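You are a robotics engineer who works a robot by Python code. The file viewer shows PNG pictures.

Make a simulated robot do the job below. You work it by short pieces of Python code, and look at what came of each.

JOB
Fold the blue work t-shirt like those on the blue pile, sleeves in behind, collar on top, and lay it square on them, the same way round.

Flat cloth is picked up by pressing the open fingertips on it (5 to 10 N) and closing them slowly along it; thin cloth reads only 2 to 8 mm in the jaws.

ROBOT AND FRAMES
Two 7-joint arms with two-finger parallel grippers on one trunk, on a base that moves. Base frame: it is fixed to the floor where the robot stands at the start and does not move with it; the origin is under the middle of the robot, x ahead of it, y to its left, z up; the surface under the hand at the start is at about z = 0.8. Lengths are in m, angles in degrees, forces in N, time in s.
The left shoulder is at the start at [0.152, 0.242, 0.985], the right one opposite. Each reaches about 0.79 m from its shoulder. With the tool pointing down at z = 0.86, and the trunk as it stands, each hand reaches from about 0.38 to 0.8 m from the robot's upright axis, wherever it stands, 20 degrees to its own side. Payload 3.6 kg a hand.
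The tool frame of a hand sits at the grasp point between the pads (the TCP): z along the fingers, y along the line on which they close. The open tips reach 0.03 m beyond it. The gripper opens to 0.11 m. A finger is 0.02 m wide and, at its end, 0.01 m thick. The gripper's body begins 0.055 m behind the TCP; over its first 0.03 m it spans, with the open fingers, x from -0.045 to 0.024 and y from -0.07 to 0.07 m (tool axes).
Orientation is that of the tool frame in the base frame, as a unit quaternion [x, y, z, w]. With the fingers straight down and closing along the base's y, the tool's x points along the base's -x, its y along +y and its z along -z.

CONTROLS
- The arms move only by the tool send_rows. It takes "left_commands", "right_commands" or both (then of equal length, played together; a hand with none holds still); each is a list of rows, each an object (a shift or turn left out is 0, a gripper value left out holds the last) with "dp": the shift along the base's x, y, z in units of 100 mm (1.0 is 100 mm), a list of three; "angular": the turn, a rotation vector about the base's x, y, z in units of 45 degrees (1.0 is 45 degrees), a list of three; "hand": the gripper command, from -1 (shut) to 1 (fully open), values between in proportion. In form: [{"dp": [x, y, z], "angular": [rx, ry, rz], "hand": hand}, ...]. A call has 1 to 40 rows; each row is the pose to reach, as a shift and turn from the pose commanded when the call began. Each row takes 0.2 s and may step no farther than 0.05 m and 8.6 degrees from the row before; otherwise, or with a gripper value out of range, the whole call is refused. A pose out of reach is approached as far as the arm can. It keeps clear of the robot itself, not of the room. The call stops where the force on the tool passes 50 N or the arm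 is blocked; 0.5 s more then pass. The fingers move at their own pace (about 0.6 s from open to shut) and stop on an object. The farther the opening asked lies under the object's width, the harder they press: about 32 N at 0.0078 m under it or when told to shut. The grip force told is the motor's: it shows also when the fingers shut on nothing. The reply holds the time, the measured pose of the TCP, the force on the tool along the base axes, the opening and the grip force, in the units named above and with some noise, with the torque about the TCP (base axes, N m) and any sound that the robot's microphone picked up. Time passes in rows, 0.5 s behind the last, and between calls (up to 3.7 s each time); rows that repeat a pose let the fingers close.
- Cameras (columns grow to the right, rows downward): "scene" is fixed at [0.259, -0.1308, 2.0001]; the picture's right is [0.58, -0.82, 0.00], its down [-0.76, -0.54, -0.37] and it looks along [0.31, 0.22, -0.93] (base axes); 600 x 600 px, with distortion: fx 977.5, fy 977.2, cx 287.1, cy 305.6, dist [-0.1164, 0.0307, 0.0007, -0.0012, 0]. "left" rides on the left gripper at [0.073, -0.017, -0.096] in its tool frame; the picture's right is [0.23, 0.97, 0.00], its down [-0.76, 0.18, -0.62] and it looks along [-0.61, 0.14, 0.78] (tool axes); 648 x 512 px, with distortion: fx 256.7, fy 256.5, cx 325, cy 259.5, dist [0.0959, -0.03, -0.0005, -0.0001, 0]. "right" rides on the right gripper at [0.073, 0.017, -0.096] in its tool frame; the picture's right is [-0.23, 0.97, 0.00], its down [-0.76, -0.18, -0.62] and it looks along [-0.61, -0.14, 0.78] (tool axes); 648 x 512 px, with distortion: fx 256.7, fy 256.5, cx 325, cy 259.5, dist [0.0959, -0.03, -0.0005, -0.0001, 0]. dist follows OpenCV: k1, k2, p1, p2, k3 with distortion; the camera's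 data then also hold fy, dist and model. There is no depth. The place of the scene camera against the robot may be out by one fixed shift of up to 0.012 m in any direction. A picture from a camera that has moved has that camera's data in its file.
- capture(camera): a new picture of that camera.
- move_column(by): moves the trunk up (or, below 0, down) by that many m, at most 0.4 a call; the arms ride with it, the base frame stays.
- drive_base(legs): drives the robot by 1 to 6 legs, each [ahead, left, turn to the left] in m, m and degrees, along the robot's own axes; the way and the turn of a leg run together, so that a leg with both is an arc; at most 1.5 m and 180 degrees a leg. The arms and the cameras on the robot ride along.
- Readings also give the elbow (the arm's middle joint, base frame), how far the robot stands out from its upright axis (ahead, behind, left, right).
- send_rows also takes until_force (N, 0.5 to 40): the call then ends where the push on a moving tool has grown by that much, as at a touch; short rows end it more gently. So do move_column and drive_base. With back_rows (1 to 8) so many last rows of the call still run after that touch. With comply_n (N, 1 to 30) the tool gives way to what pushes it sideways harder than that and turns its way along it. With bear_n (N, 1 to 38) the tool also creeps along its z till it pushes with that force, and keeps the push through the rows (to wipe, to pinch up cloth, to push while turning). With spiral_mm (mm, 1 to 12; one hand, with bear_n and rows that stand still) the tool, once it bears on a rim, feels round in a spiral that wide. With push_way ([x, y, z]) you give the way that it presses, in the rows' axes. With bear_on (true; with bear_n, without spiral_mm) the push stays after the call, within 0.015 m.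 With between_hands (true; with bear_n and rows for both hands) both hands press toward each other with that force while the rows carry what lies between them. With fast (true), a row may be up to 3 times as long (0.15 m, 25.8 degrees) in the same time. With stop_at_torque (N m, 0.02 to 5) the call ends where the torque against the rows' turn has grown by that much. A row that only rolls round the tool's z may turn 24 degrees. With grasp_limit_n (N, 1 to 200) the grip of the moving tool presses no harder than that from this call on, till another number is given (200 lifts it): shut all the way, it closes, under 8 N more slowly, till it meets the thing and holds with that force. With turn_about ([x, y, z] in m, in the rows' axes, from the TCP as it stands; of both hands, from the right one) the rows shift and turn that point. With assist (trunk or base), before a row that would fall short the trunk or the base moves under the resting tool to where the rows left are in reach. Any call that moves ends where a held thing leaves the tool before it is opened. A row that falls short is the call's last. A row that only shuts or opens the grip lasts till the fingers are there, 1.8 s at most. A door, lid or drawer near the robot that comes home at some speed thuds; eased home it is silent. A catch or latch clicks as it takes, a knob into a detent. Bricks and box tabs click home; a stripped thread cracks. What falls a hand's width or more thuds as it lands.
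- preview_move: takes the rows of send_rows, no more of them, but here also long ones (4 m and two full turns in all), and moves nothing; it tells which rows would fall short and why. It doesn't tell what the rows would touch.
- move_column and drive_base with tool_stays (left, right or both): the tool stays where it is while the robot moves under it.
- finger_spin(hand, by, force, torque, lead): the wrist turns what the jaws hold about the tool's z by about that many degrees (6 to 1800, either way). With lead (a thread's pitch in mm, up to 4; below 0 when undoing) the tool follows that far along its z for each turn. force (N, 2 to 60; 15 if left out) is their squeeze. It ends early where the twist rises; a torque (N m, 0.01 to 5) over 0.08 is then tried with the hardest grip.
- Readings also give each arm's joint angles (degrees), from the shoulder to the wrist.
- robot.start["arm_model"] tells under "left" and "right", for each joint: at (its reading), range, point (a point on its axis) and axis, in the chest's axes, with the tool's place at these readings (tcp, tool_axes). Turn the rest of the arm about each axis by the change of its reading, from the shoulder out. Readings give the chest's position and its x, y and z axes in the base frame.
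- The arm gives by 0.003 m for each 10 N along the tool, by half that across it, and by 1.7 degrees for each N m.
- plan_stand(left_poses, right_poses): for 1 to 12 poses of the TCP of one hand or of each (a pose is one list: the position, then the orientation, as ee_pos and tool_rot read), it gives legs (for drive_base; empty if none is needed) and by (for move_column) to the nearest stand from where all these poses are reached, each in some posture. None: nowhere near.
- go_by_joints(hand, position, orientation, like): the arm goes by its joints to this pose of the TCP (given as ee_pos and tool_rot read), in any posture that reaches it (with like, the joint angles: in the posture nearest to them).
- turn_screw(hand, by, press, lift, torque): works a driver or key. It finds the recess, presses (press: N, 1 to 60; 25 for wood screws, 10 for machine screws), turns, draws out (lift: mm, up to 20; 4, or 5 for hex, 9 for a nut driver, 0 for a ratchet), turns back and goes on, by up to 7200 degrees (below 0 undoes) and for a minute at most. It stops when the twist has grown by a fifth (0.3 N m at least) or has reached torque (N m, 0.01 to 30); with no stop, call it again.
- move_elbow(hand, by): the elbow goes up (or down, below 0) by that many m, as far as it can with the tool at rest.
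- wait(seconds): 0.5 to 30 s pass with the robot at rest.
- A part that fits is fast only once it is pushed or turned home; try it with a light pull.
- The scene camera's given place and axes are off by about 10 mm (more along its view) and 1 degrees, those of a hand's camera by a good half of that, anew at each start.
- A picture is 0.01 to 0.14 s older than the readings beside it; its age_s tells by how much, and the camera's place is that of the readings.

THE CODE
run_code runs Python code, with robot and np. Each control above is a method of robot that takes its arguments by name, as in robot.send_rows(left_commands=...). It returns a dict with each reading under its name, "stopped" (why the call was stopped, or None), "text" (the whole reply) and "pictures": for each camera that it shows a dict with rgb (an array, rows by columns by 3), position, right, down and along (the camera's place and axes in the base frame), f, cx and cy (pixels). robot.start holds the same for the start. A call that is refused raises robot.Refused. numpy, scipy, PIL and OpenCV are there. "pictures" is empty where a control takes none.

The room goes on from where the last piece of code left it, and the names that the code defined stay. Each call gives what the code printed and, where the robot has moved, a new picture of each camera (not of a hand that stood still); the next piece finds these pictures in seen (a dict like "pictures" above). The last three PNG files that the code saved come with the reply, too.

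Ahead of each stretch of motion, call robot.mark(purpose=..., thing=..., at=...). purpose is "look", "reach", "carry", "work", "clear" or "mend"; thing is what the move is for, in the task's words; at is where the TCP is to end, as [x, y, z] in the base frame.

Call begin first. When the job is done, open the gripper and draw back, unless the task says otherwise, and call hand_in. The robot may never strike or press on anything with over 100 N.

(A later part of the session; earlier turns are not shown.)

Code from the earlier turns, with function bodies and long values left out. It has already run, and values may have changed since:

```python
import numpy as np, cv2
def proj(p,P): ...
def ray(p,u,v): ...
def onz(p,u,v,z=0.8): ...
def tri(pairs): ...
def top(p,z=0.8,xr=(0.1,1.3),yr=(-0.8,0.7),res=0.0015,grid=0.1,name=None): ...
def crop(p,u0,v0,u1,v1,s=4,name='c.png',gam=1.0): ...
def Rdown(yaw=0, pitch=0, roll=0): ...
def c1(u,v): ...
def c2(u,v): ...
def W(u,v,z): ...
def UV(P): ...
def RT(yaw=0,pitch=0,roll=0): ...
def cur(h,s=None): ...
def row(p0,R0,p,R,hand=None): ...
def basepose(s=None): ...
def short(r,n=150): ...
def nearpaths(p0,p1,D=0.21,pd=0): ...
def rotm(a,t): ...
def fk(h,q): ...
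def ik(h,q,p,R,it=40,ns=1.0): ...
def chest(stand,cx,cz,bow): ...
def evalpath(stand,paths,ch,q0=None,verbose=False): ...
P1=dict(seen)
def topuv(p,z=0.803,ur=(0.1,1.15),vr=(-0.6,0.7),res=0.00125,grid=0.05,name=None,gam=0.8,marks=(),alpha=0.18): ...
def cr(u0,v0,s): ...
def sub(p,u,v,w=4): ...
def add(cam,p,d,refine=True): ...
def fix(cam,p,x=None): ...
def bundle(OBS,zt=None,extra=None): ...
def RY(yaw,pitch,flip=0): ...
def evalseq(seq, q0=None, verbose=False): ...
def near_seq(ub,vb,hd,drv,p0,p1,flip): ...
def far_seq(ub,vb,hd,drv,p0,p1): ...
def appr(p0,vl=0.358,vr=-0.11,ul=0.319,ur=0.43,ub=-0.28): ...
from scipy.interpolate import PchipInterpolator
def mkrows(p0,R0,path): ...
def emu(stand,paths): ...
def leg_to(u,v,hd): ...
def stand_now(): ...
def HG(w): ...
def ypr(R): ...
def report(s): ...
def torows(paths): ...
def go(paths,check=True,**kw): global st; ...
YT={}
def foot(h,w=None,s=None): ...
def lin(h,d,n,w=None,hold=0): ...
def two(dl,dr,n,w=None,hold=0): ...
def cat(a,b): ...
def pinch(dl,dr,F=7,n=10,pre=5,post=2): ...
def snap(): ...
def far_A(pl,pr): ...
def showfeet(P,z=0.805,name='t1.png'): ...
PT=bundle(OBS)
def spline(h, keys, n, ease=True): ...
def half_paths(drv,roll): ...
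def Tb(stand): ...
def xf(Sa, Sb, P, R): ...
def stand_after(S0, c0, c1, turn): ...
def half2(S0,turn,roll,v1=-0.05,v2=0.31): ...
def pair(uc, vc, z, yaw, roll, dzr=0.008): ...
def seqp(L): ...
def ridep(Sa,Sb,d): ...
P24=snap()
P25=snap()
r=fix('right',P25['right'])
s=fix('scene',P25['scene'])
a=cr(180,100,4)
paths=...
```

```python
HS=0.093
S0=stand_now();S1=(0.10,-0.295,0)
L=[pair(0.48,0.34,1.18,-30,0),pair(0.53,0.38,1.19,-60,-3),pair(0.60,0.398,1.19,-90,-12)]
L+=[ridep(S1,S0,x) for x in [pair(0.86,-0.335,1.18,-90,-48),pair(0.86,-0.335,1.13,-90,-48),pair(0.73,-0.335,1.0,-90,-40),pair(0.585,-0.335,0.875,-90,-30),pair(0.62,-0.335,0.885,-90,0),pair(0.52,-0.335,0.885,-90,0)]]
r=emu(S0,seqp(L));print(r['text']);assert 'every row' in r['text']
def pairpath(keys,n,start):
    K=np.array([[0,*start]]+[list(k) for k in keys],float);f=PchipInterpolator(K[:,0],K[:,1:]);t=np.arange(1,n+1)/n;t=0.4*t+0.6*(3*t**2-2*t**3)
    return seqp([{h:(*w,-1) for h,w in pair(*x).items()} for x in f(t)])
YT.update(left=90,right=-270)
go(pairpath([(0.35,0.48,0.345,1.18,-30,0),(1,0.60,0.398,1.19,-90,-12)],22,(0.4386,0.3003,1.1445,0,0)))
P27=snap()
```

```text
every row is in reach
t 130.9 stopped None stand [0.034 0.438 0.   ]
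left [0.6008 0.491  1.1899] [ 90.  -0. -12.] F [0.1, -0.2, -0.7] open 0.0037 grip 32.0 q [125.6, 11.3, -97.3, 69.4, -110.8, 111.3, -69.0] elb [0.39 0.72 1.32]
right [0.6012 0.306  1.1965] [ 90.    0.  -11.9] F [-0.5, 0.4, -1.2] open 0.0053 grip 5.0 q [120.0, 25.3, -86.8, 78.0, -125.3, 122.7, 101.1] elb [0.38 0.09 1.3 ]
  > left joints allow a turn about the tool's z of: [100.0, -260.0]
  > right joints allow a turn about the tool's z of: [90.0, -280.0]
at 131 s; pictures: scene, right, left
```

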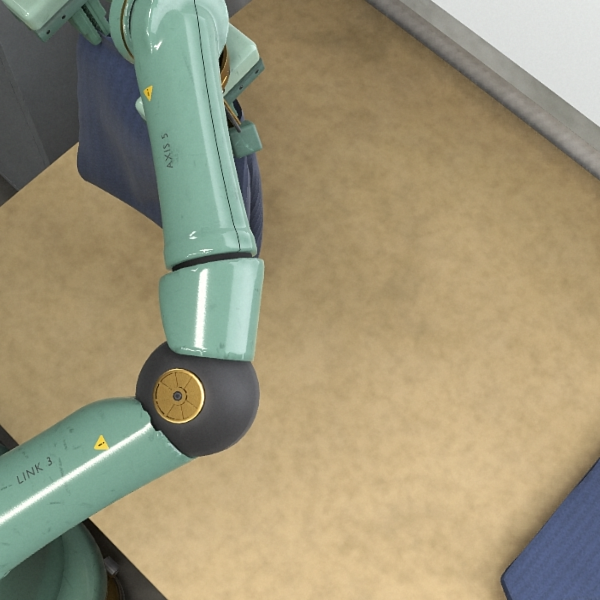

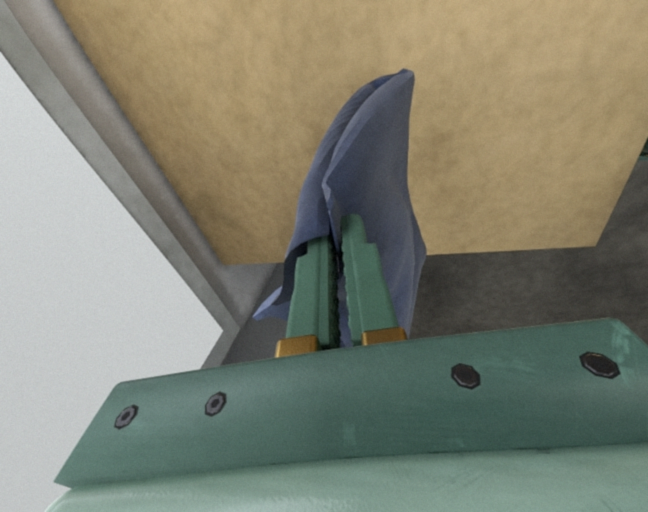

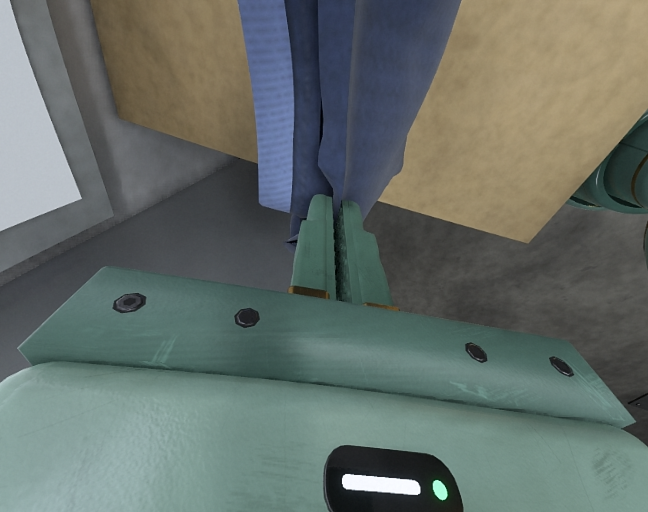

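```python
r1=fix('right',P1['right'])
print('table right edge',[UV(onz(r1,*uv,0.798)) for uv in [(2,168),(140,332)]])
crop(P27['scene'],40,0,300,280,4,'c1.png',0.6)
r=fix('right',P27['right']);s=fix('scene',P27['scene'])
for q in [(259,250),(257,255),(262,235)]:
    X,e=tri([(r,409,70),(s,*q)]);print(UV(X),e)
print([UV(onz(s,80,176,z)) for z in (0.87,0.88,0.89)])
# pile outline with the refined cameras
a=cr(110,100,5);b=cr(0,60,5);l1=fix('left',P1['left'])
for z in (0.815,0.825,0.835):
    print(z,'farL',UV(onz(r1,*a(897,983),z)),'far mid',UV(onz(r1,*a(640,1012),z)),UV(onz(l1,*b(400,925),z)),'R edge',UV(onz(r1,*a(370,915),z)),UV(onz(r1,*a(200,675),z)),'farR',UV(onz(l1,*b(15,825),z)))
print([UV(onz(s,*uv,z)) for uv in [(503,578),(599,462)] for z in (0.82,)])
```

```text
table right edge [array([ 0.4731, -0.7128,  0.798 ]), array([ 1.018 , -0.7258,  0.798 ])]
[0.5727 0.2438 1.0397] [array([-13.9, -19.5]), array([-14.1,  -2.7])]
[0.5721 0.246  1.0243] [array([-12.6, -17.6]), array([-13.4,  -2.5])]
[0.5736 0.2392 1.0815] [array([-17.1, -24. ]), array([-14.8,  -2.8])]
[array([0.5494, 0.5371, 0.87  ]), array([0.5469, 0.5314, 0.88  ]), array([0.5444, 0.5257, 0.89  ])]
0.815 farL [ 0.8791 -0.2001  0.815 ] far mid [ 0.8895 -0.3574  0.815 ] [ 0.8894 -0.311   0.815 ] R edge [ 0.7979 -0.4803  0.815 ] [ 0.639  -0.4916  0.815 ] farR [ 0.8886 -0.4814  0.815 ]
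0.825 farL [ 0.8689 -0.1972  0.825 ] far mid [ 0.8791 -0.3515  0.825 ] [ 0.8785 -0.303   0.825 ] R edge [ 0.7892 -0.4721  0.825 ] [ 0.6332 -0.4832  0.825 ] farR [ 0.8777 -0.4706  0.825 ]
0.835 farL [ 0.8586 -0.1942  0.835 ] far mid [ 0.8686 -0.3456  0.835 ] [ 0.8676 -0.2951  0.835 ] R edge [ 0.7804 -0.4639  0.835 ] [ 0.6275 -0.4748  0.835 ] farR [ 0.8668 -0.4599  0.835 ]
[array([ 0.5476, -0.2013,  0.82  ]), array([ 0.7392, -0.1994,  0.82  ])]
at 131 s; pictures: c1.png
```

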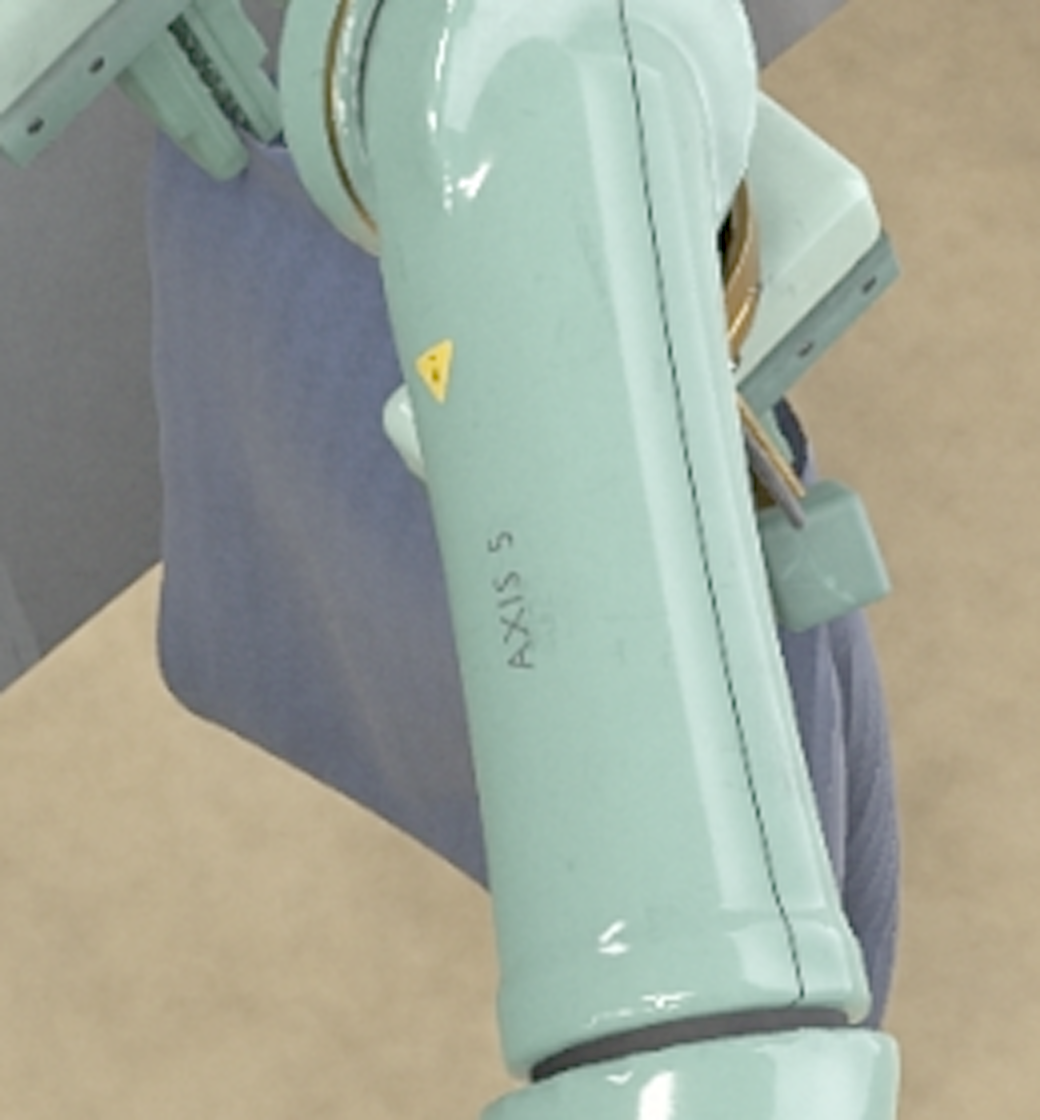

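```python
print([UV(onz(r,409,70,z)) for z in (0.87,0.885,0.90)],[UV(onz(r,426,252,z)) for z in (0.87,0.885,0.90)])
st=robot.drive_base(legs=[leg_to(0.10,-0.296,0)]);report(st)
P28=snap()
```

```text
[array([0.5605, 0.2749, 0.87  ]), array([0.5608, 0.2733, 0.885 ]), array([0.5611, 0.2717, 0.9   ])] [array([0.5362, 0.5598, 0.87  ]), array([0.5373, 0.5478, 0.885 ]), array([0.5385, 0.5358, 0.9   ])]
t 137.0 stopped None stand [ 0.098 -0.285 -1.   ]
left [ 0.6614 -0.2454  1.1895] [ 89.1  -0.  -12.1] F [-0.2, -0.3, -0.7] open 0.0037 grip 32.5 q [125.6, 11.3, -97.3, 69.5, -110.8, 111.3, -68.9] elb [ 0.45 -0.01  1.32]
right [ 0.6587 -0.4314  1.1969] [ 88.9   0.2 -11.9] F [-0.1, 0.3, -0.9] open 0.0053 grip 5.0 q [120.1, 25.4, -86.9, 78.0, -125.3, 122.7, 100.9] elb [ 0.44 -0.64  1.3 ]
at 137 s; pictures: scene, right, left
```

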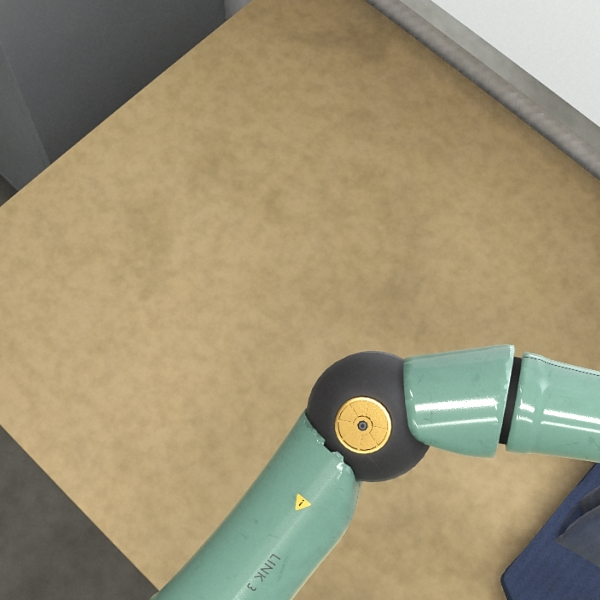

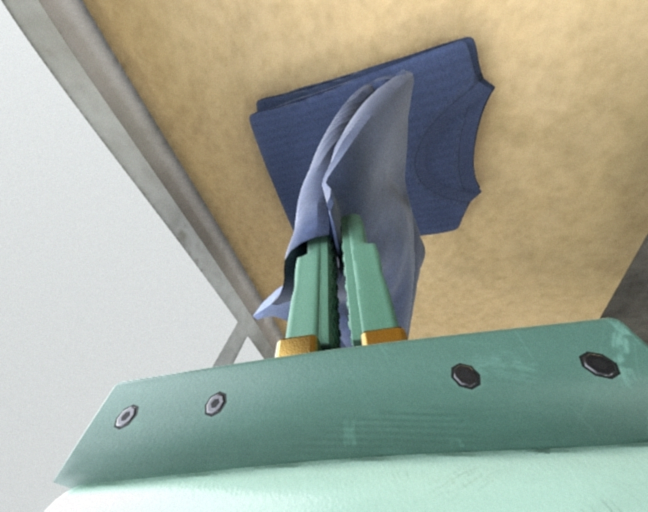

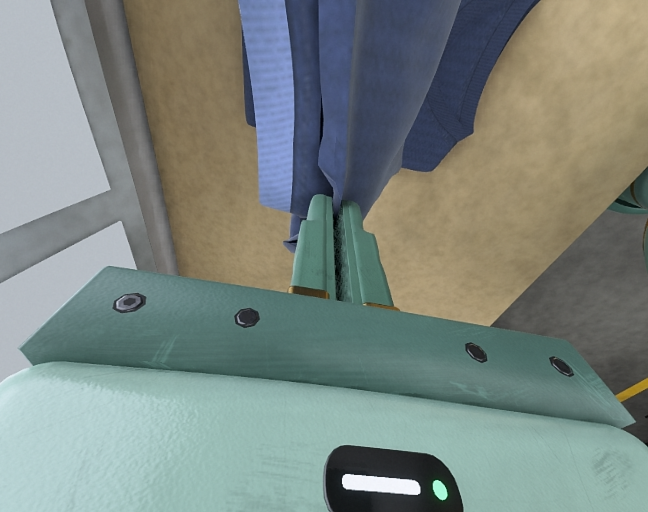

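```python
r=fix('right',P28['right']);l=fix('left',P28['left']);s=fix('scene',P28['scene'])
topuv(r,z=0.826,ur=(0.45,0.95),vr=(-0.55,-0.1),res=0.0006,name='t1.png',gam=0.6,marks=[UV(PT[k])[:2] for k in ('p_colL','p_colR','p_shL','p_shR')]);
crop(P28['scene'],480,440,600,600,6,'c1.png',0.55)
crop(P28['right'],230,30,510,350,3,'c2.png',0.65)
for n,p in [('right cam',(r,424,250)),('left cam',(l,402,168))]:
    X,e=tri([p,(s,556,540)]);print(n,UV(X),e)
print('shL',UV(onz(l,432,171,0.824)),'colL',UV(onz(l,473,133,0.82)),'farL',UV(onz(l,247,125,0.824)))
```

```text
right cam [ 0.6021 -0.2104  0.907 ] [array([ 1.2, -0.6]), array([ 0.7, -1.9])]
left cam [ 0.6019 -0.2112  0.9022] [array([ 0.4, -0.3]), array([-0. , -0.6])]
shL [ 0.5442 -0.1967  0.824 ] colL [ 0.5133 -0.2602  0.82  ] farL [ 0.868  -0.1865  0.824 ]
at 137 s; pictures: t1.png, c1.png, c2.png
```

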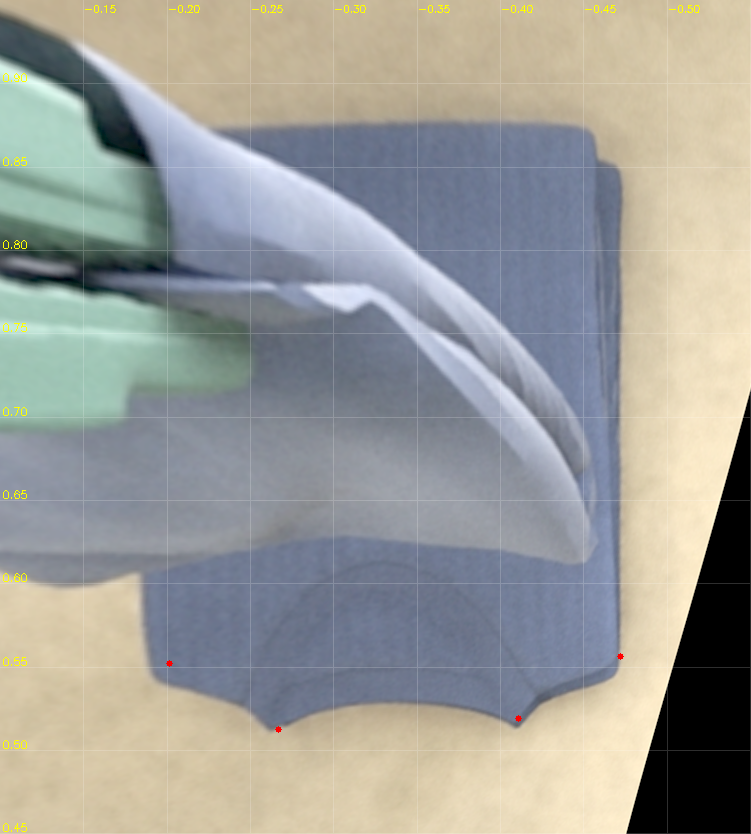

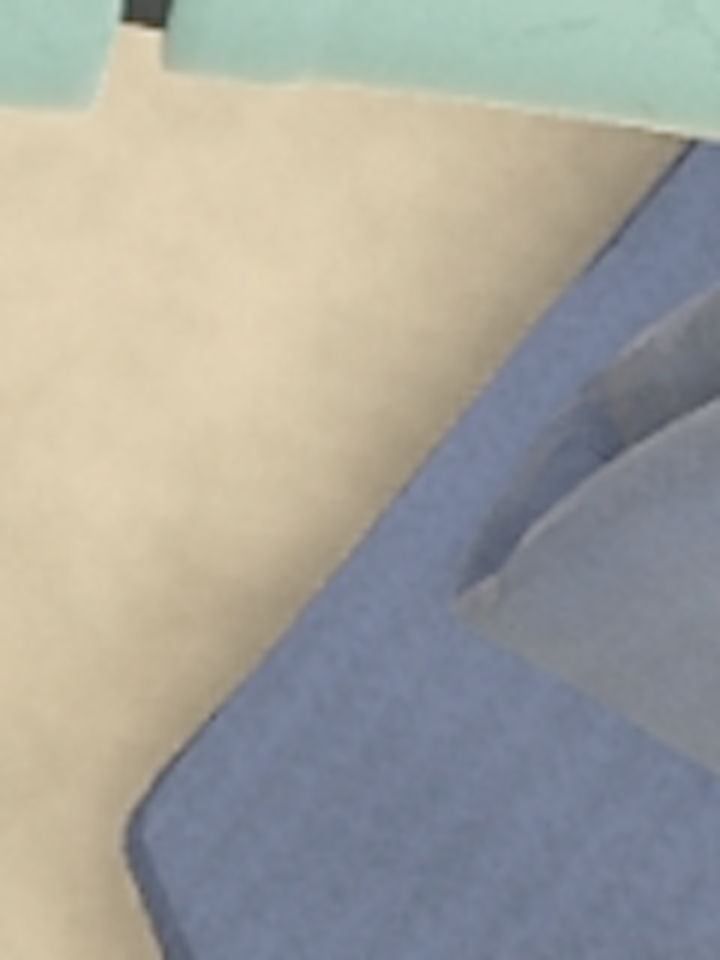

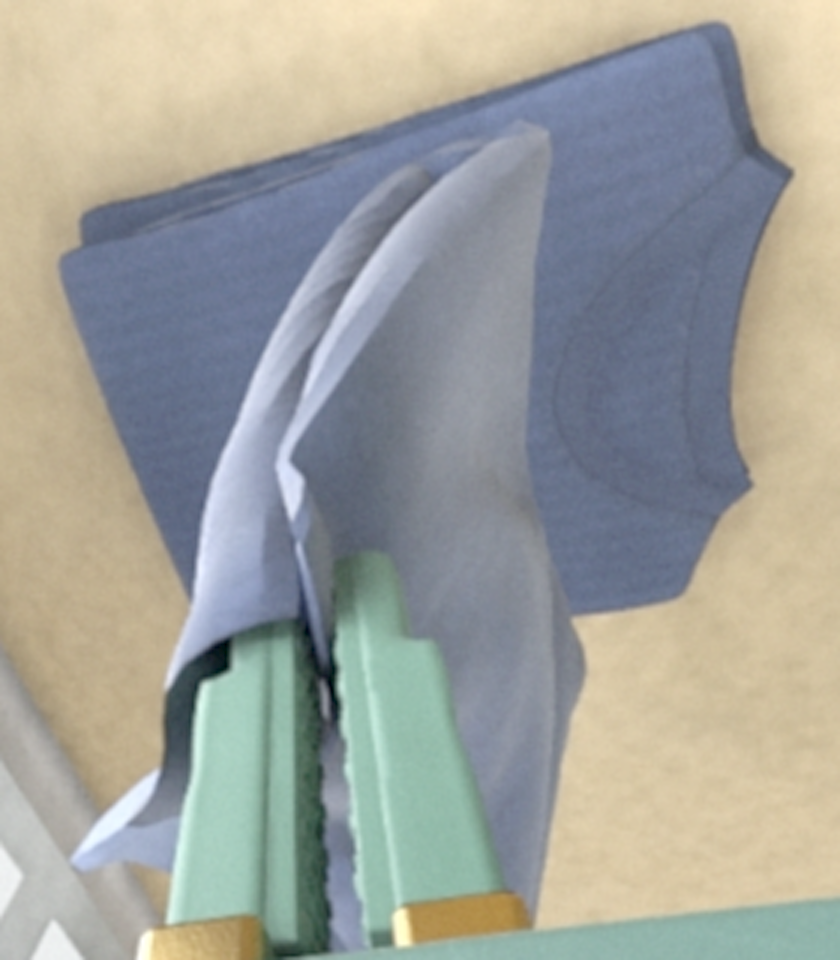

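```python
for roll in (55,65,75):
    for u in (0.89,0.91,0.93):
        L=[pair(0.78,-0.337,1.19,-90,-35),pair(u,-0.337,1.16,-90,-roll),pair(u,-0.337,1.09,-90,-roll),pair(0.8,-0.337,1.05,-90,-50),pair(0.7,-0.337,0.97,-90,-40),pair(0.585,-0.337,0.875,-90,-28)]
        print(roll,u,short(emu(stand_now(),seqp(L)),100))
```

```text
55 0.89 [('l', 'None'), ('r', 'None')]
55 0.91 [('l', 'row 2, 3 (row 2: the arm is stretched; short by 0.031 m and 5.0 degrees; another posture of the arm '), ('r', 'None')]
55 0.93 [('l', 'row 2, 3 (row 2: the arm is stretched; short by 0.061 m and 8.0 degrees; another posture of the arm '), ('r', 'row 2, 3 (row 2: the arm is stretched; short by 0.031 m and 4.0 degrees; another posture of the arm ')]
65 0.89 [('l', 'None'), ('r', 'None')]
65 0.91 [('l', 'None'), ('r', 'None')]
65 0.93 [('l', 'row 2, 3 (row 2: the arm is stretched; short by 0.03 m and 6.0 degrees; another posture of the arm r'), ('r', 'None')]
75 0.89 [('l', 'None'), ('r', 'row 3 (row 3: joint 5, 7 at its end (1 is at the shoulder); short by 0.013 m and 1.0 degrees; anothe')]
75 0.91 [('l', 'None'), ('r', 'None')]
75 0.93 [('l', 'row 2, 3 (row 2: the arm is stretched; short by 0.006 m and 1.0 degrees; another posture of the arm '), ('r', 'None')]
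at 138 s; pictures: scene
```

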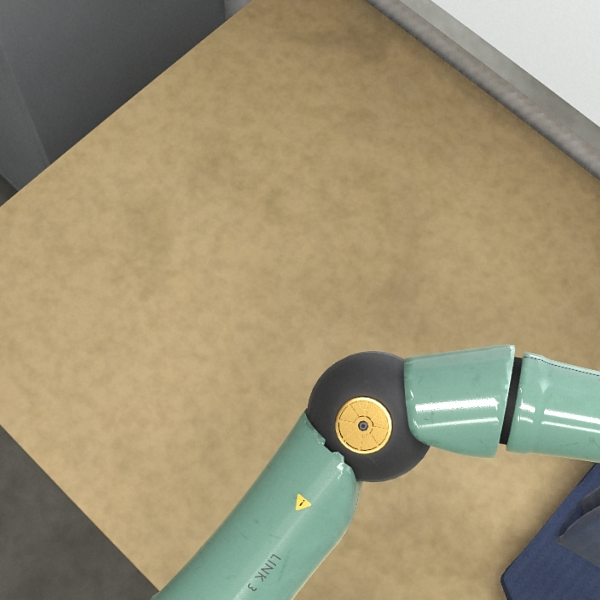

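```python
robot.mark(purpose='carry',thing='folded t-shirt onto the blue pile',at=list(W(0.59,-0.241,0.875)))
go(pairpath([(1,0.912,-0.334,1.14,-90,-68)],18,(0.66,-0.3384,1.1895,-90.9,-12)))
P29=snap()
```

```text
t 141.8 stopped None stand [ 0.098 -0.285 -1.   ]
left [ 0.9121 -0.2409  1.1401] [ 89.8  -0.  -67.6] F [-0.2, -0.2, -0.8] open 0.0037 grip 32.3 q [103.0, -5.0, -97.7, 28.2, -145.9, 46.2, -42.1] elb [ 0.48 -0.1   1.21]
right [ 0.9121 -0.4262  1.1472] [ 89.8  -0.2 -68. ] F [-0.6, 0.8, -1.6] open 0.0053 grip 4.6 q [100.9, 9.8, -87.8, 43.2, -152.6, 47.8, 132.8] elb [ 0.48 -0.55  1.2 ]
  > left joints allow a turn about the tool's z of: [140.0, -220.0]
  > right joints allow a turn about the tool's z of: [50.0, -330.0]
at 142 s; pictures: scene, right, left
```

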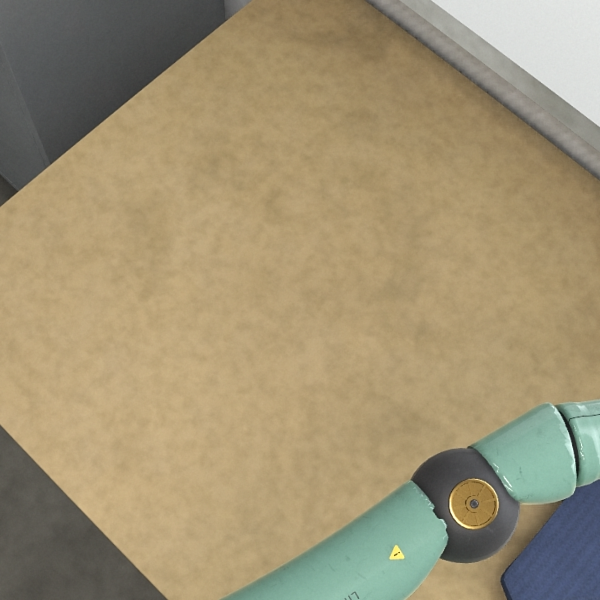

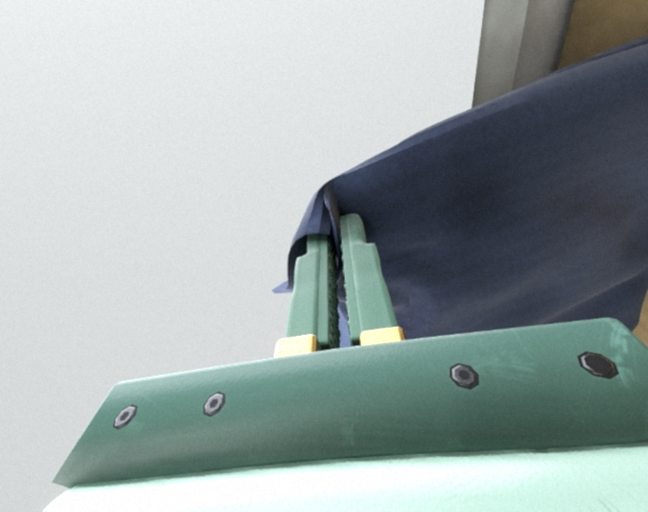

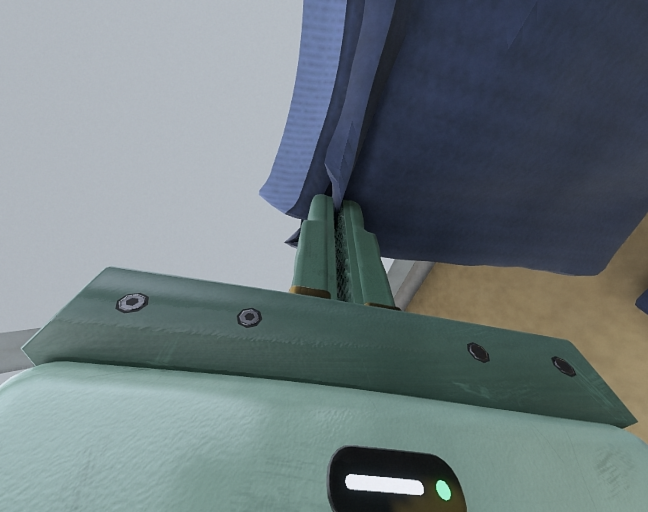

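```python
l=fix('left',P29['left']);r=fix('right',P29['right'])
print([UV(onz(l,600,274,z)) for z in (0.85,0.86,0.87,0.88)],'pile',UV(onz(l,636,303,0.824)))
print([UV(onz(l,647,207,z)) for z in (0.85,0.87)])
print([UV(onz(r,638,318,z)) for z in (0.85,0.87)],[UV(onz(r,647,285,z)) for z in (0.85,0.87)])
```

```text
[array([ 0.8955, -0.2001,  0.85  ]), array([ 0.8935, -0.2033,  0.86  ]), array([ 0.8914, -0.2066,  0.87  ]), array([ 0.8894, -0.2098,  0.88  ])] pile [ 0.8661 -0.1867  0.824 ]
[array([ 0.9102, -0.2631,  0.85  ]), array([ 0.9053, -0.266 ,  0.87  ])]
[array([ 0.901 , -0.2064,  0.85  ]), array([ 0.8961, -0.2249,  0.87  ])] [array([ 0.9091, -0.2482,  0.85  ]), array([ 0.9037, -0.264 ,  0.87  ])]
at 142 s; pictures: none, as the robot has not moved
```

```python
go(pairpath([(0.28,0.912,-0.334,1.09,-90,-68),(0.6,0.85,-0.334,1.078,-90,-58),(1,0.775,-0.334,1.015,-90,-43)],20,(0.912,-0.334,1.14,-90,-68)))
P30=snap()
```

```text
t 147.6 stopped None stand [ 0.098 -0.285 -1.   ]
left [ 0.7742 -0.241   1.0153] [ 89.9   0.3 -43.4] F [-0.1, -0.1, 0.0] open 0.0037 grip 32.2 q [110.4, 10.4, -115.4, 75.3, -135.8, 66.1, -26.7] elb [ 0.48 -0.02  1.24]
right [ 0.7743 -0.4275  1.0232] [ 90.4   0.1 -43.1] F [-0.3, 0.7, -0.9] open 0.0053 grip 4.8 q [100.6, 26.9, -97.7, 83.0, -146.5, 72.4, 136.8] elb [ 0.45 -0.65  1.19]
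  > left joints allow a turn about the tool's z of: [160.0, -220.0]
  > right joints allow a turn about the tool's z of: [50.0, -340.0]
at 148 s; pictures: scene, right, left
```

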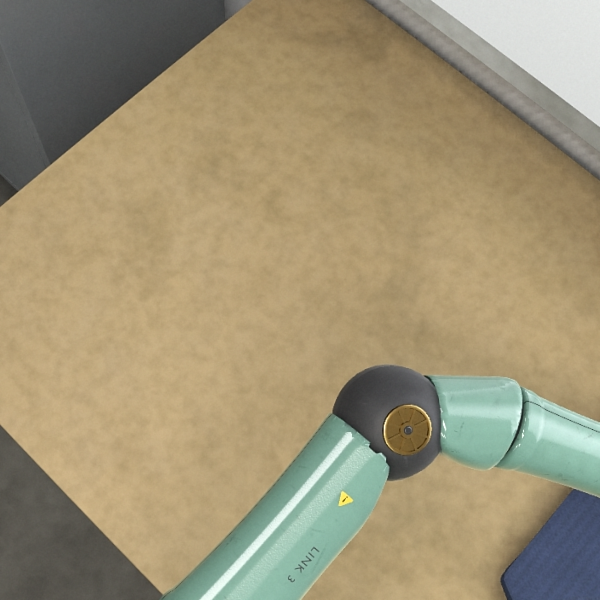

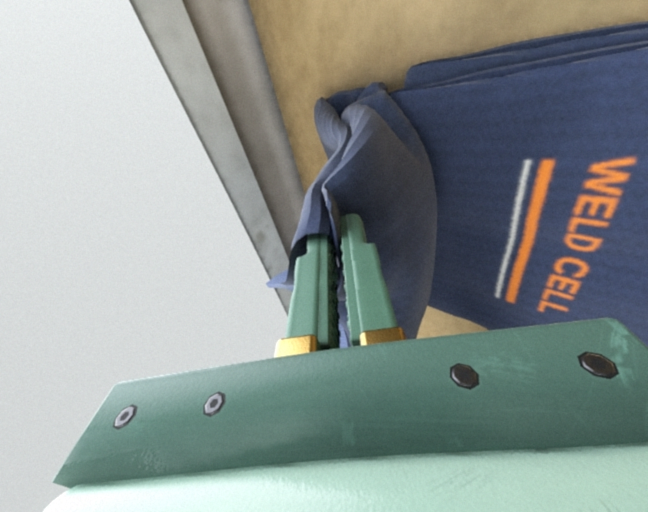

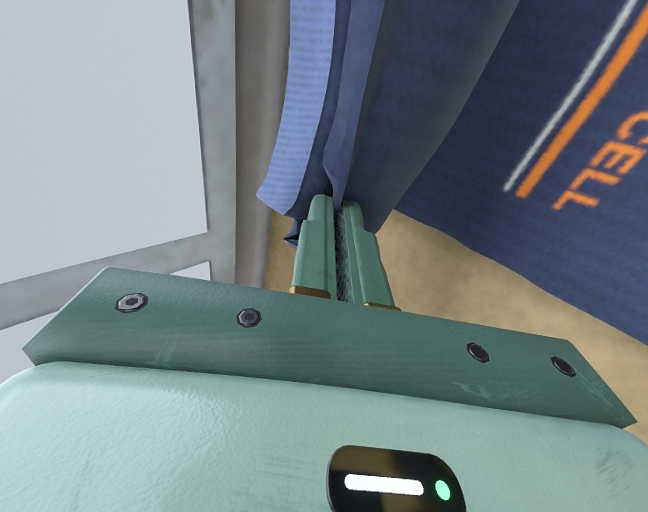

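```python
crop(P30['right'],260,40,480,260,5,'c1.png',0.55)
r=fix('right',P30['right'])
for uv in [(318,102),(378,83),(407,70)]: print(uv,[UV(onz(r,*uv,z)) for z in (0.81,0.83,0.85)])
```

```text
(318, 102) [array([ 0.9848, -0.4533,  0.81  ]), array([ 0.9638, -0.4569,  0.83  ]), array([ 0.9429, -0.4606,  0.85  ])]
(378, 83) [array([ 0.8928, -0.4626,  0.81  ]), array([ 0.8787, -0.4656,  0.83  ]), array([ 0.8646, -0.4685,  0.85  ])]
(407, 70) [array([ 0.8604, -0.4685,  0.81  ]), array([ 0.8487, -0.471 ,  0.83  ]), array([ 0.837 , -0.4735,  0.85  ])]
at 148 s; pictures: c1.png
```

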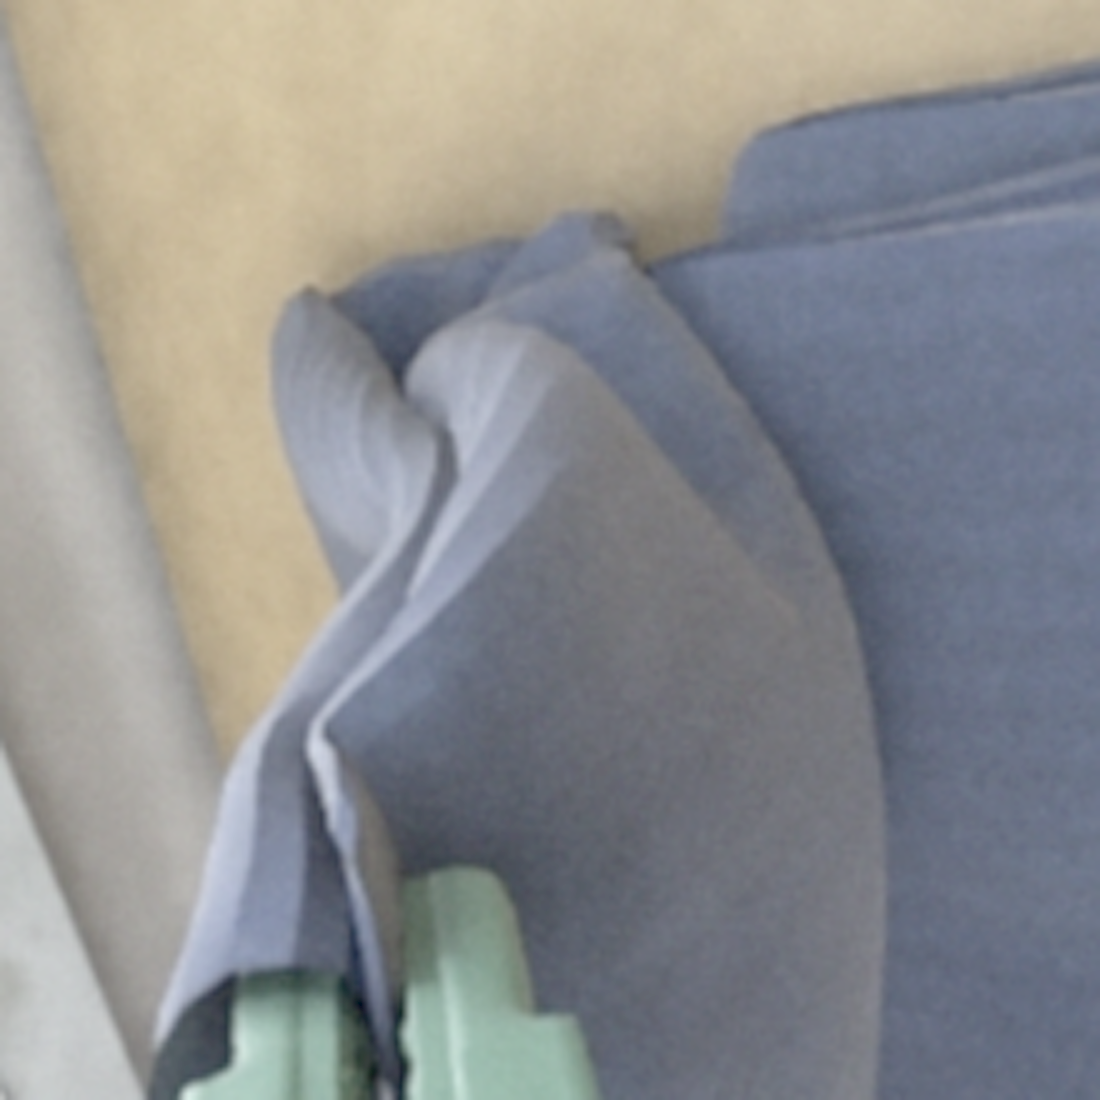

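```python
go(pairpath([(1,0.648,-0.334,0.95,-90,-32)],12,(0.7743,-0.334,1.015,-90,-43)))
P31=snap()
crop(P31['right'],140,20,480,280,3,'c1.png',0.6)
topuv(fix('right',P31['right']),z=0.835,ur=(0.45,1.0),vr=(-0.55,-0.1),res=0.0006,name='t1.png',gam=0.6);
```

```text
t 150.7 stopped None stand [ 0.098 -0.285 -1.   ]
left [ 0.649  -0.2403  0.949 ] [ 90.2  -0.1 -31.9] F [0.6, -0.1, -0.2] open 0.0037 grip 31.9 q [109.9, 15.7, -117.9, 100.2, -139.3, 74.9, -13.5] elb [0.48 0.01 1.23]
right [ 0.6487 -0.4267  0.9582] [ 89.9  -0.3 -32.1] F [0.2, 0.3, -1.2] open 0.0053 grip 4.8 q [98.7, 35.0, -102.6, 108.1, -150.6, 84.3, 147.1] elb [ 0.44 -0.68  1.18]
  > left joints allow a turn about the tool's z of: [180.0, -210.0]
  > right joints allow a turn about the tool's z of: [40.0, -350.0]
at 151 s; pictures: scene, right, left, c1.png, t1.png
```

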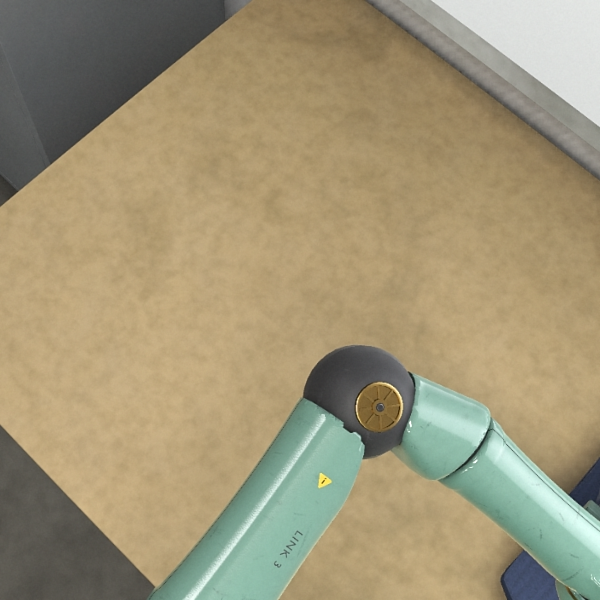

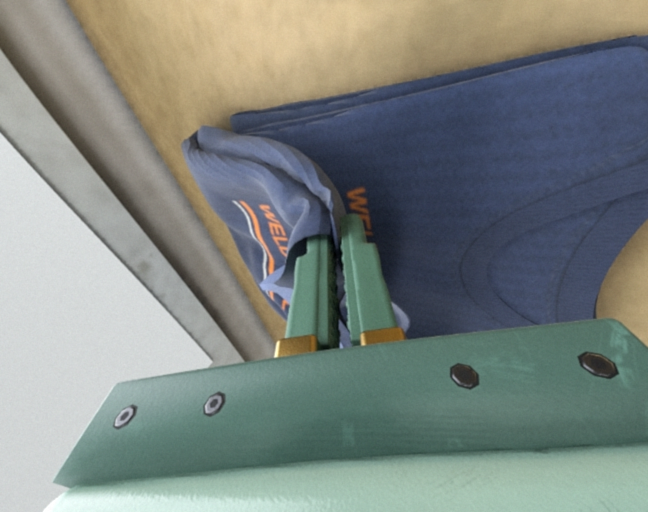

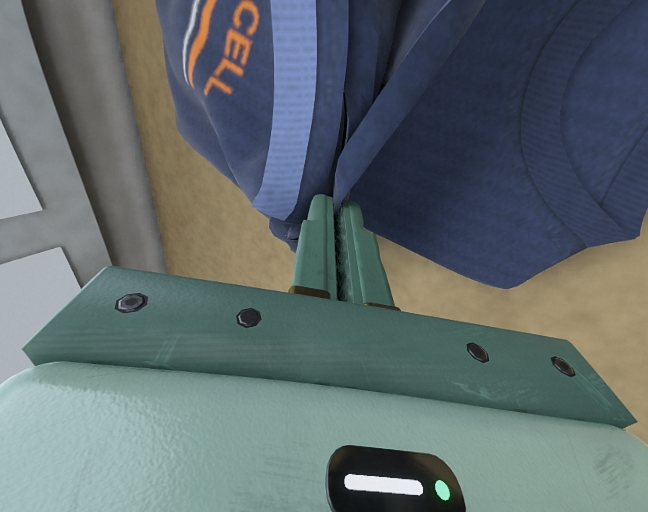

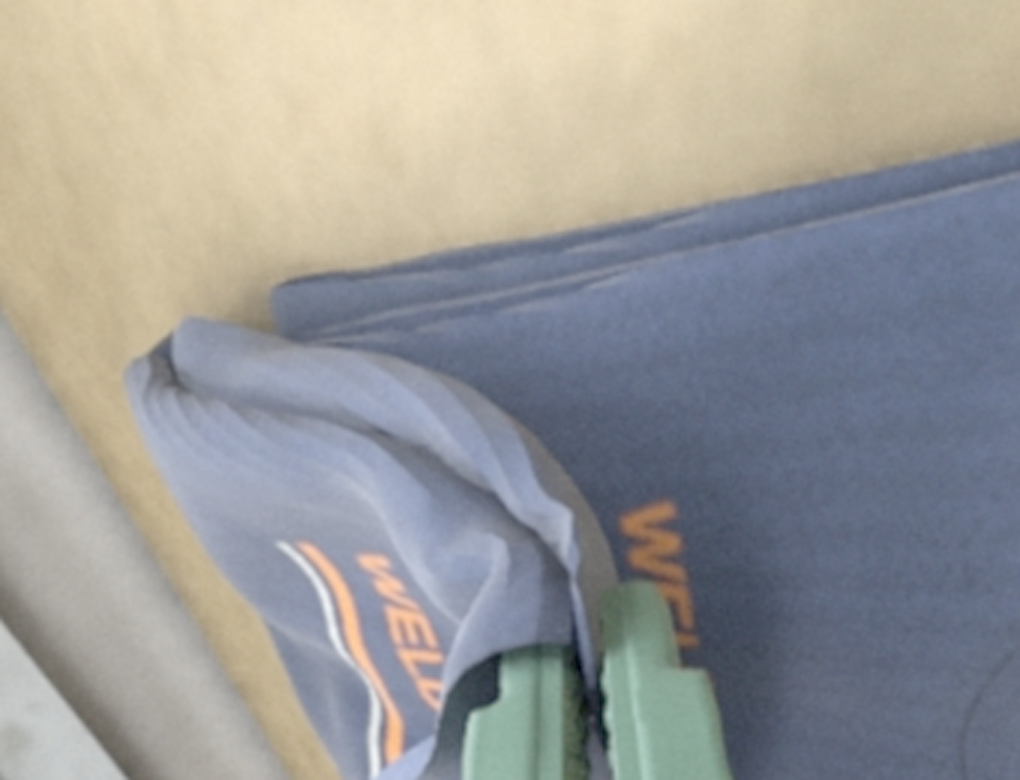

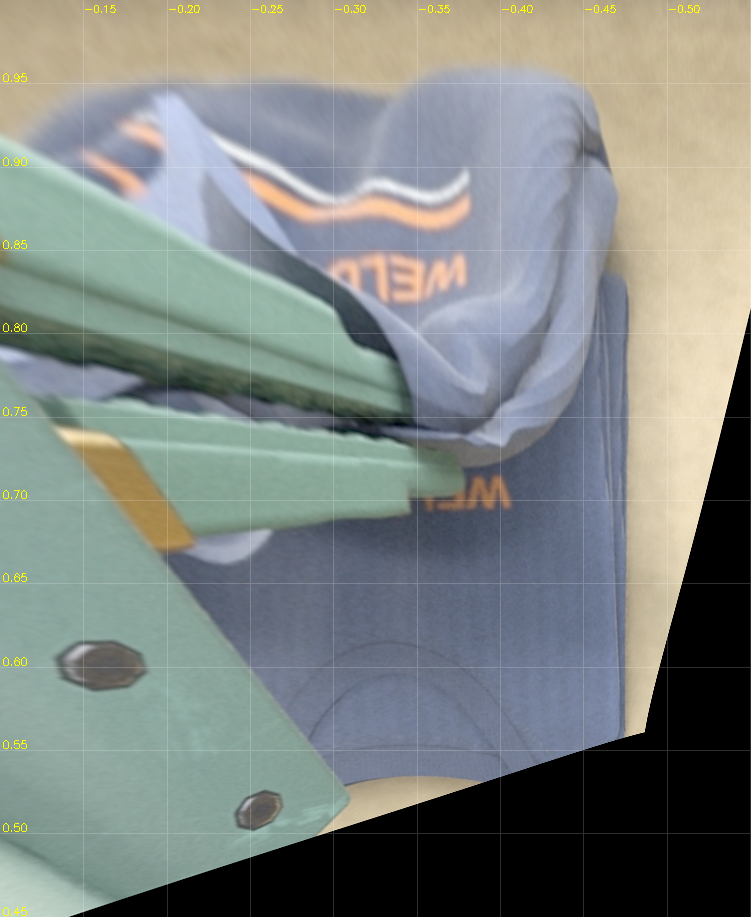

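```python
go(pairpath([(0.55,0.603,-0.334,0.915,-90,-27),(1,0.583,-0.334,0.885,-90,-25)],10,(0.6488,-0.334,0.9495,-90,-32)))
P32=snap()
crop(P32['right'],140,20,560,340,3,'c1.png',0.6)
crop(P32['left'],100,0,560,340,2,'c2.png',0.6)
topuv(fix('right',P32['right']),z=0.845,ur=(0.45,1.0),vr=(-0.55,-0.1),res=0.0006,name='t1.png',gam=0.6);
```

```text
t 153.8 stopped None stand [ 0.098 -0.285 -1.   ]
left [ 0.5826 -0.2414  0.8855] [ 89.9   0.  -25.2] F [1.0, -0.3, 1.0] open 0.0037 grip 31.4 q [103.7, 15.1, -120.4, 107.0, -143.2, 76.4, -6.2] elb [0.48 0.01 1.2 ]
right [ 0.5824 -0.4268  0.8935] [ 89.7   0.5 -24.9] F [0.5, 0.3, -0.2] open 0.0053 grip 5.5 q [92.1, 36.9, -105.9, 115.5, -154.0, 85.1, 153.4] elb [ 0.43 -0.69  1.15]
  > left joints allow a turn about the tool's z of: [190.0, -200.0]
  > right joints allow a turn about the tool's z of: [30.0, -360.0]
at 154 s; pictures: scene, right, left, c1.png, c2.png, t1.png
```

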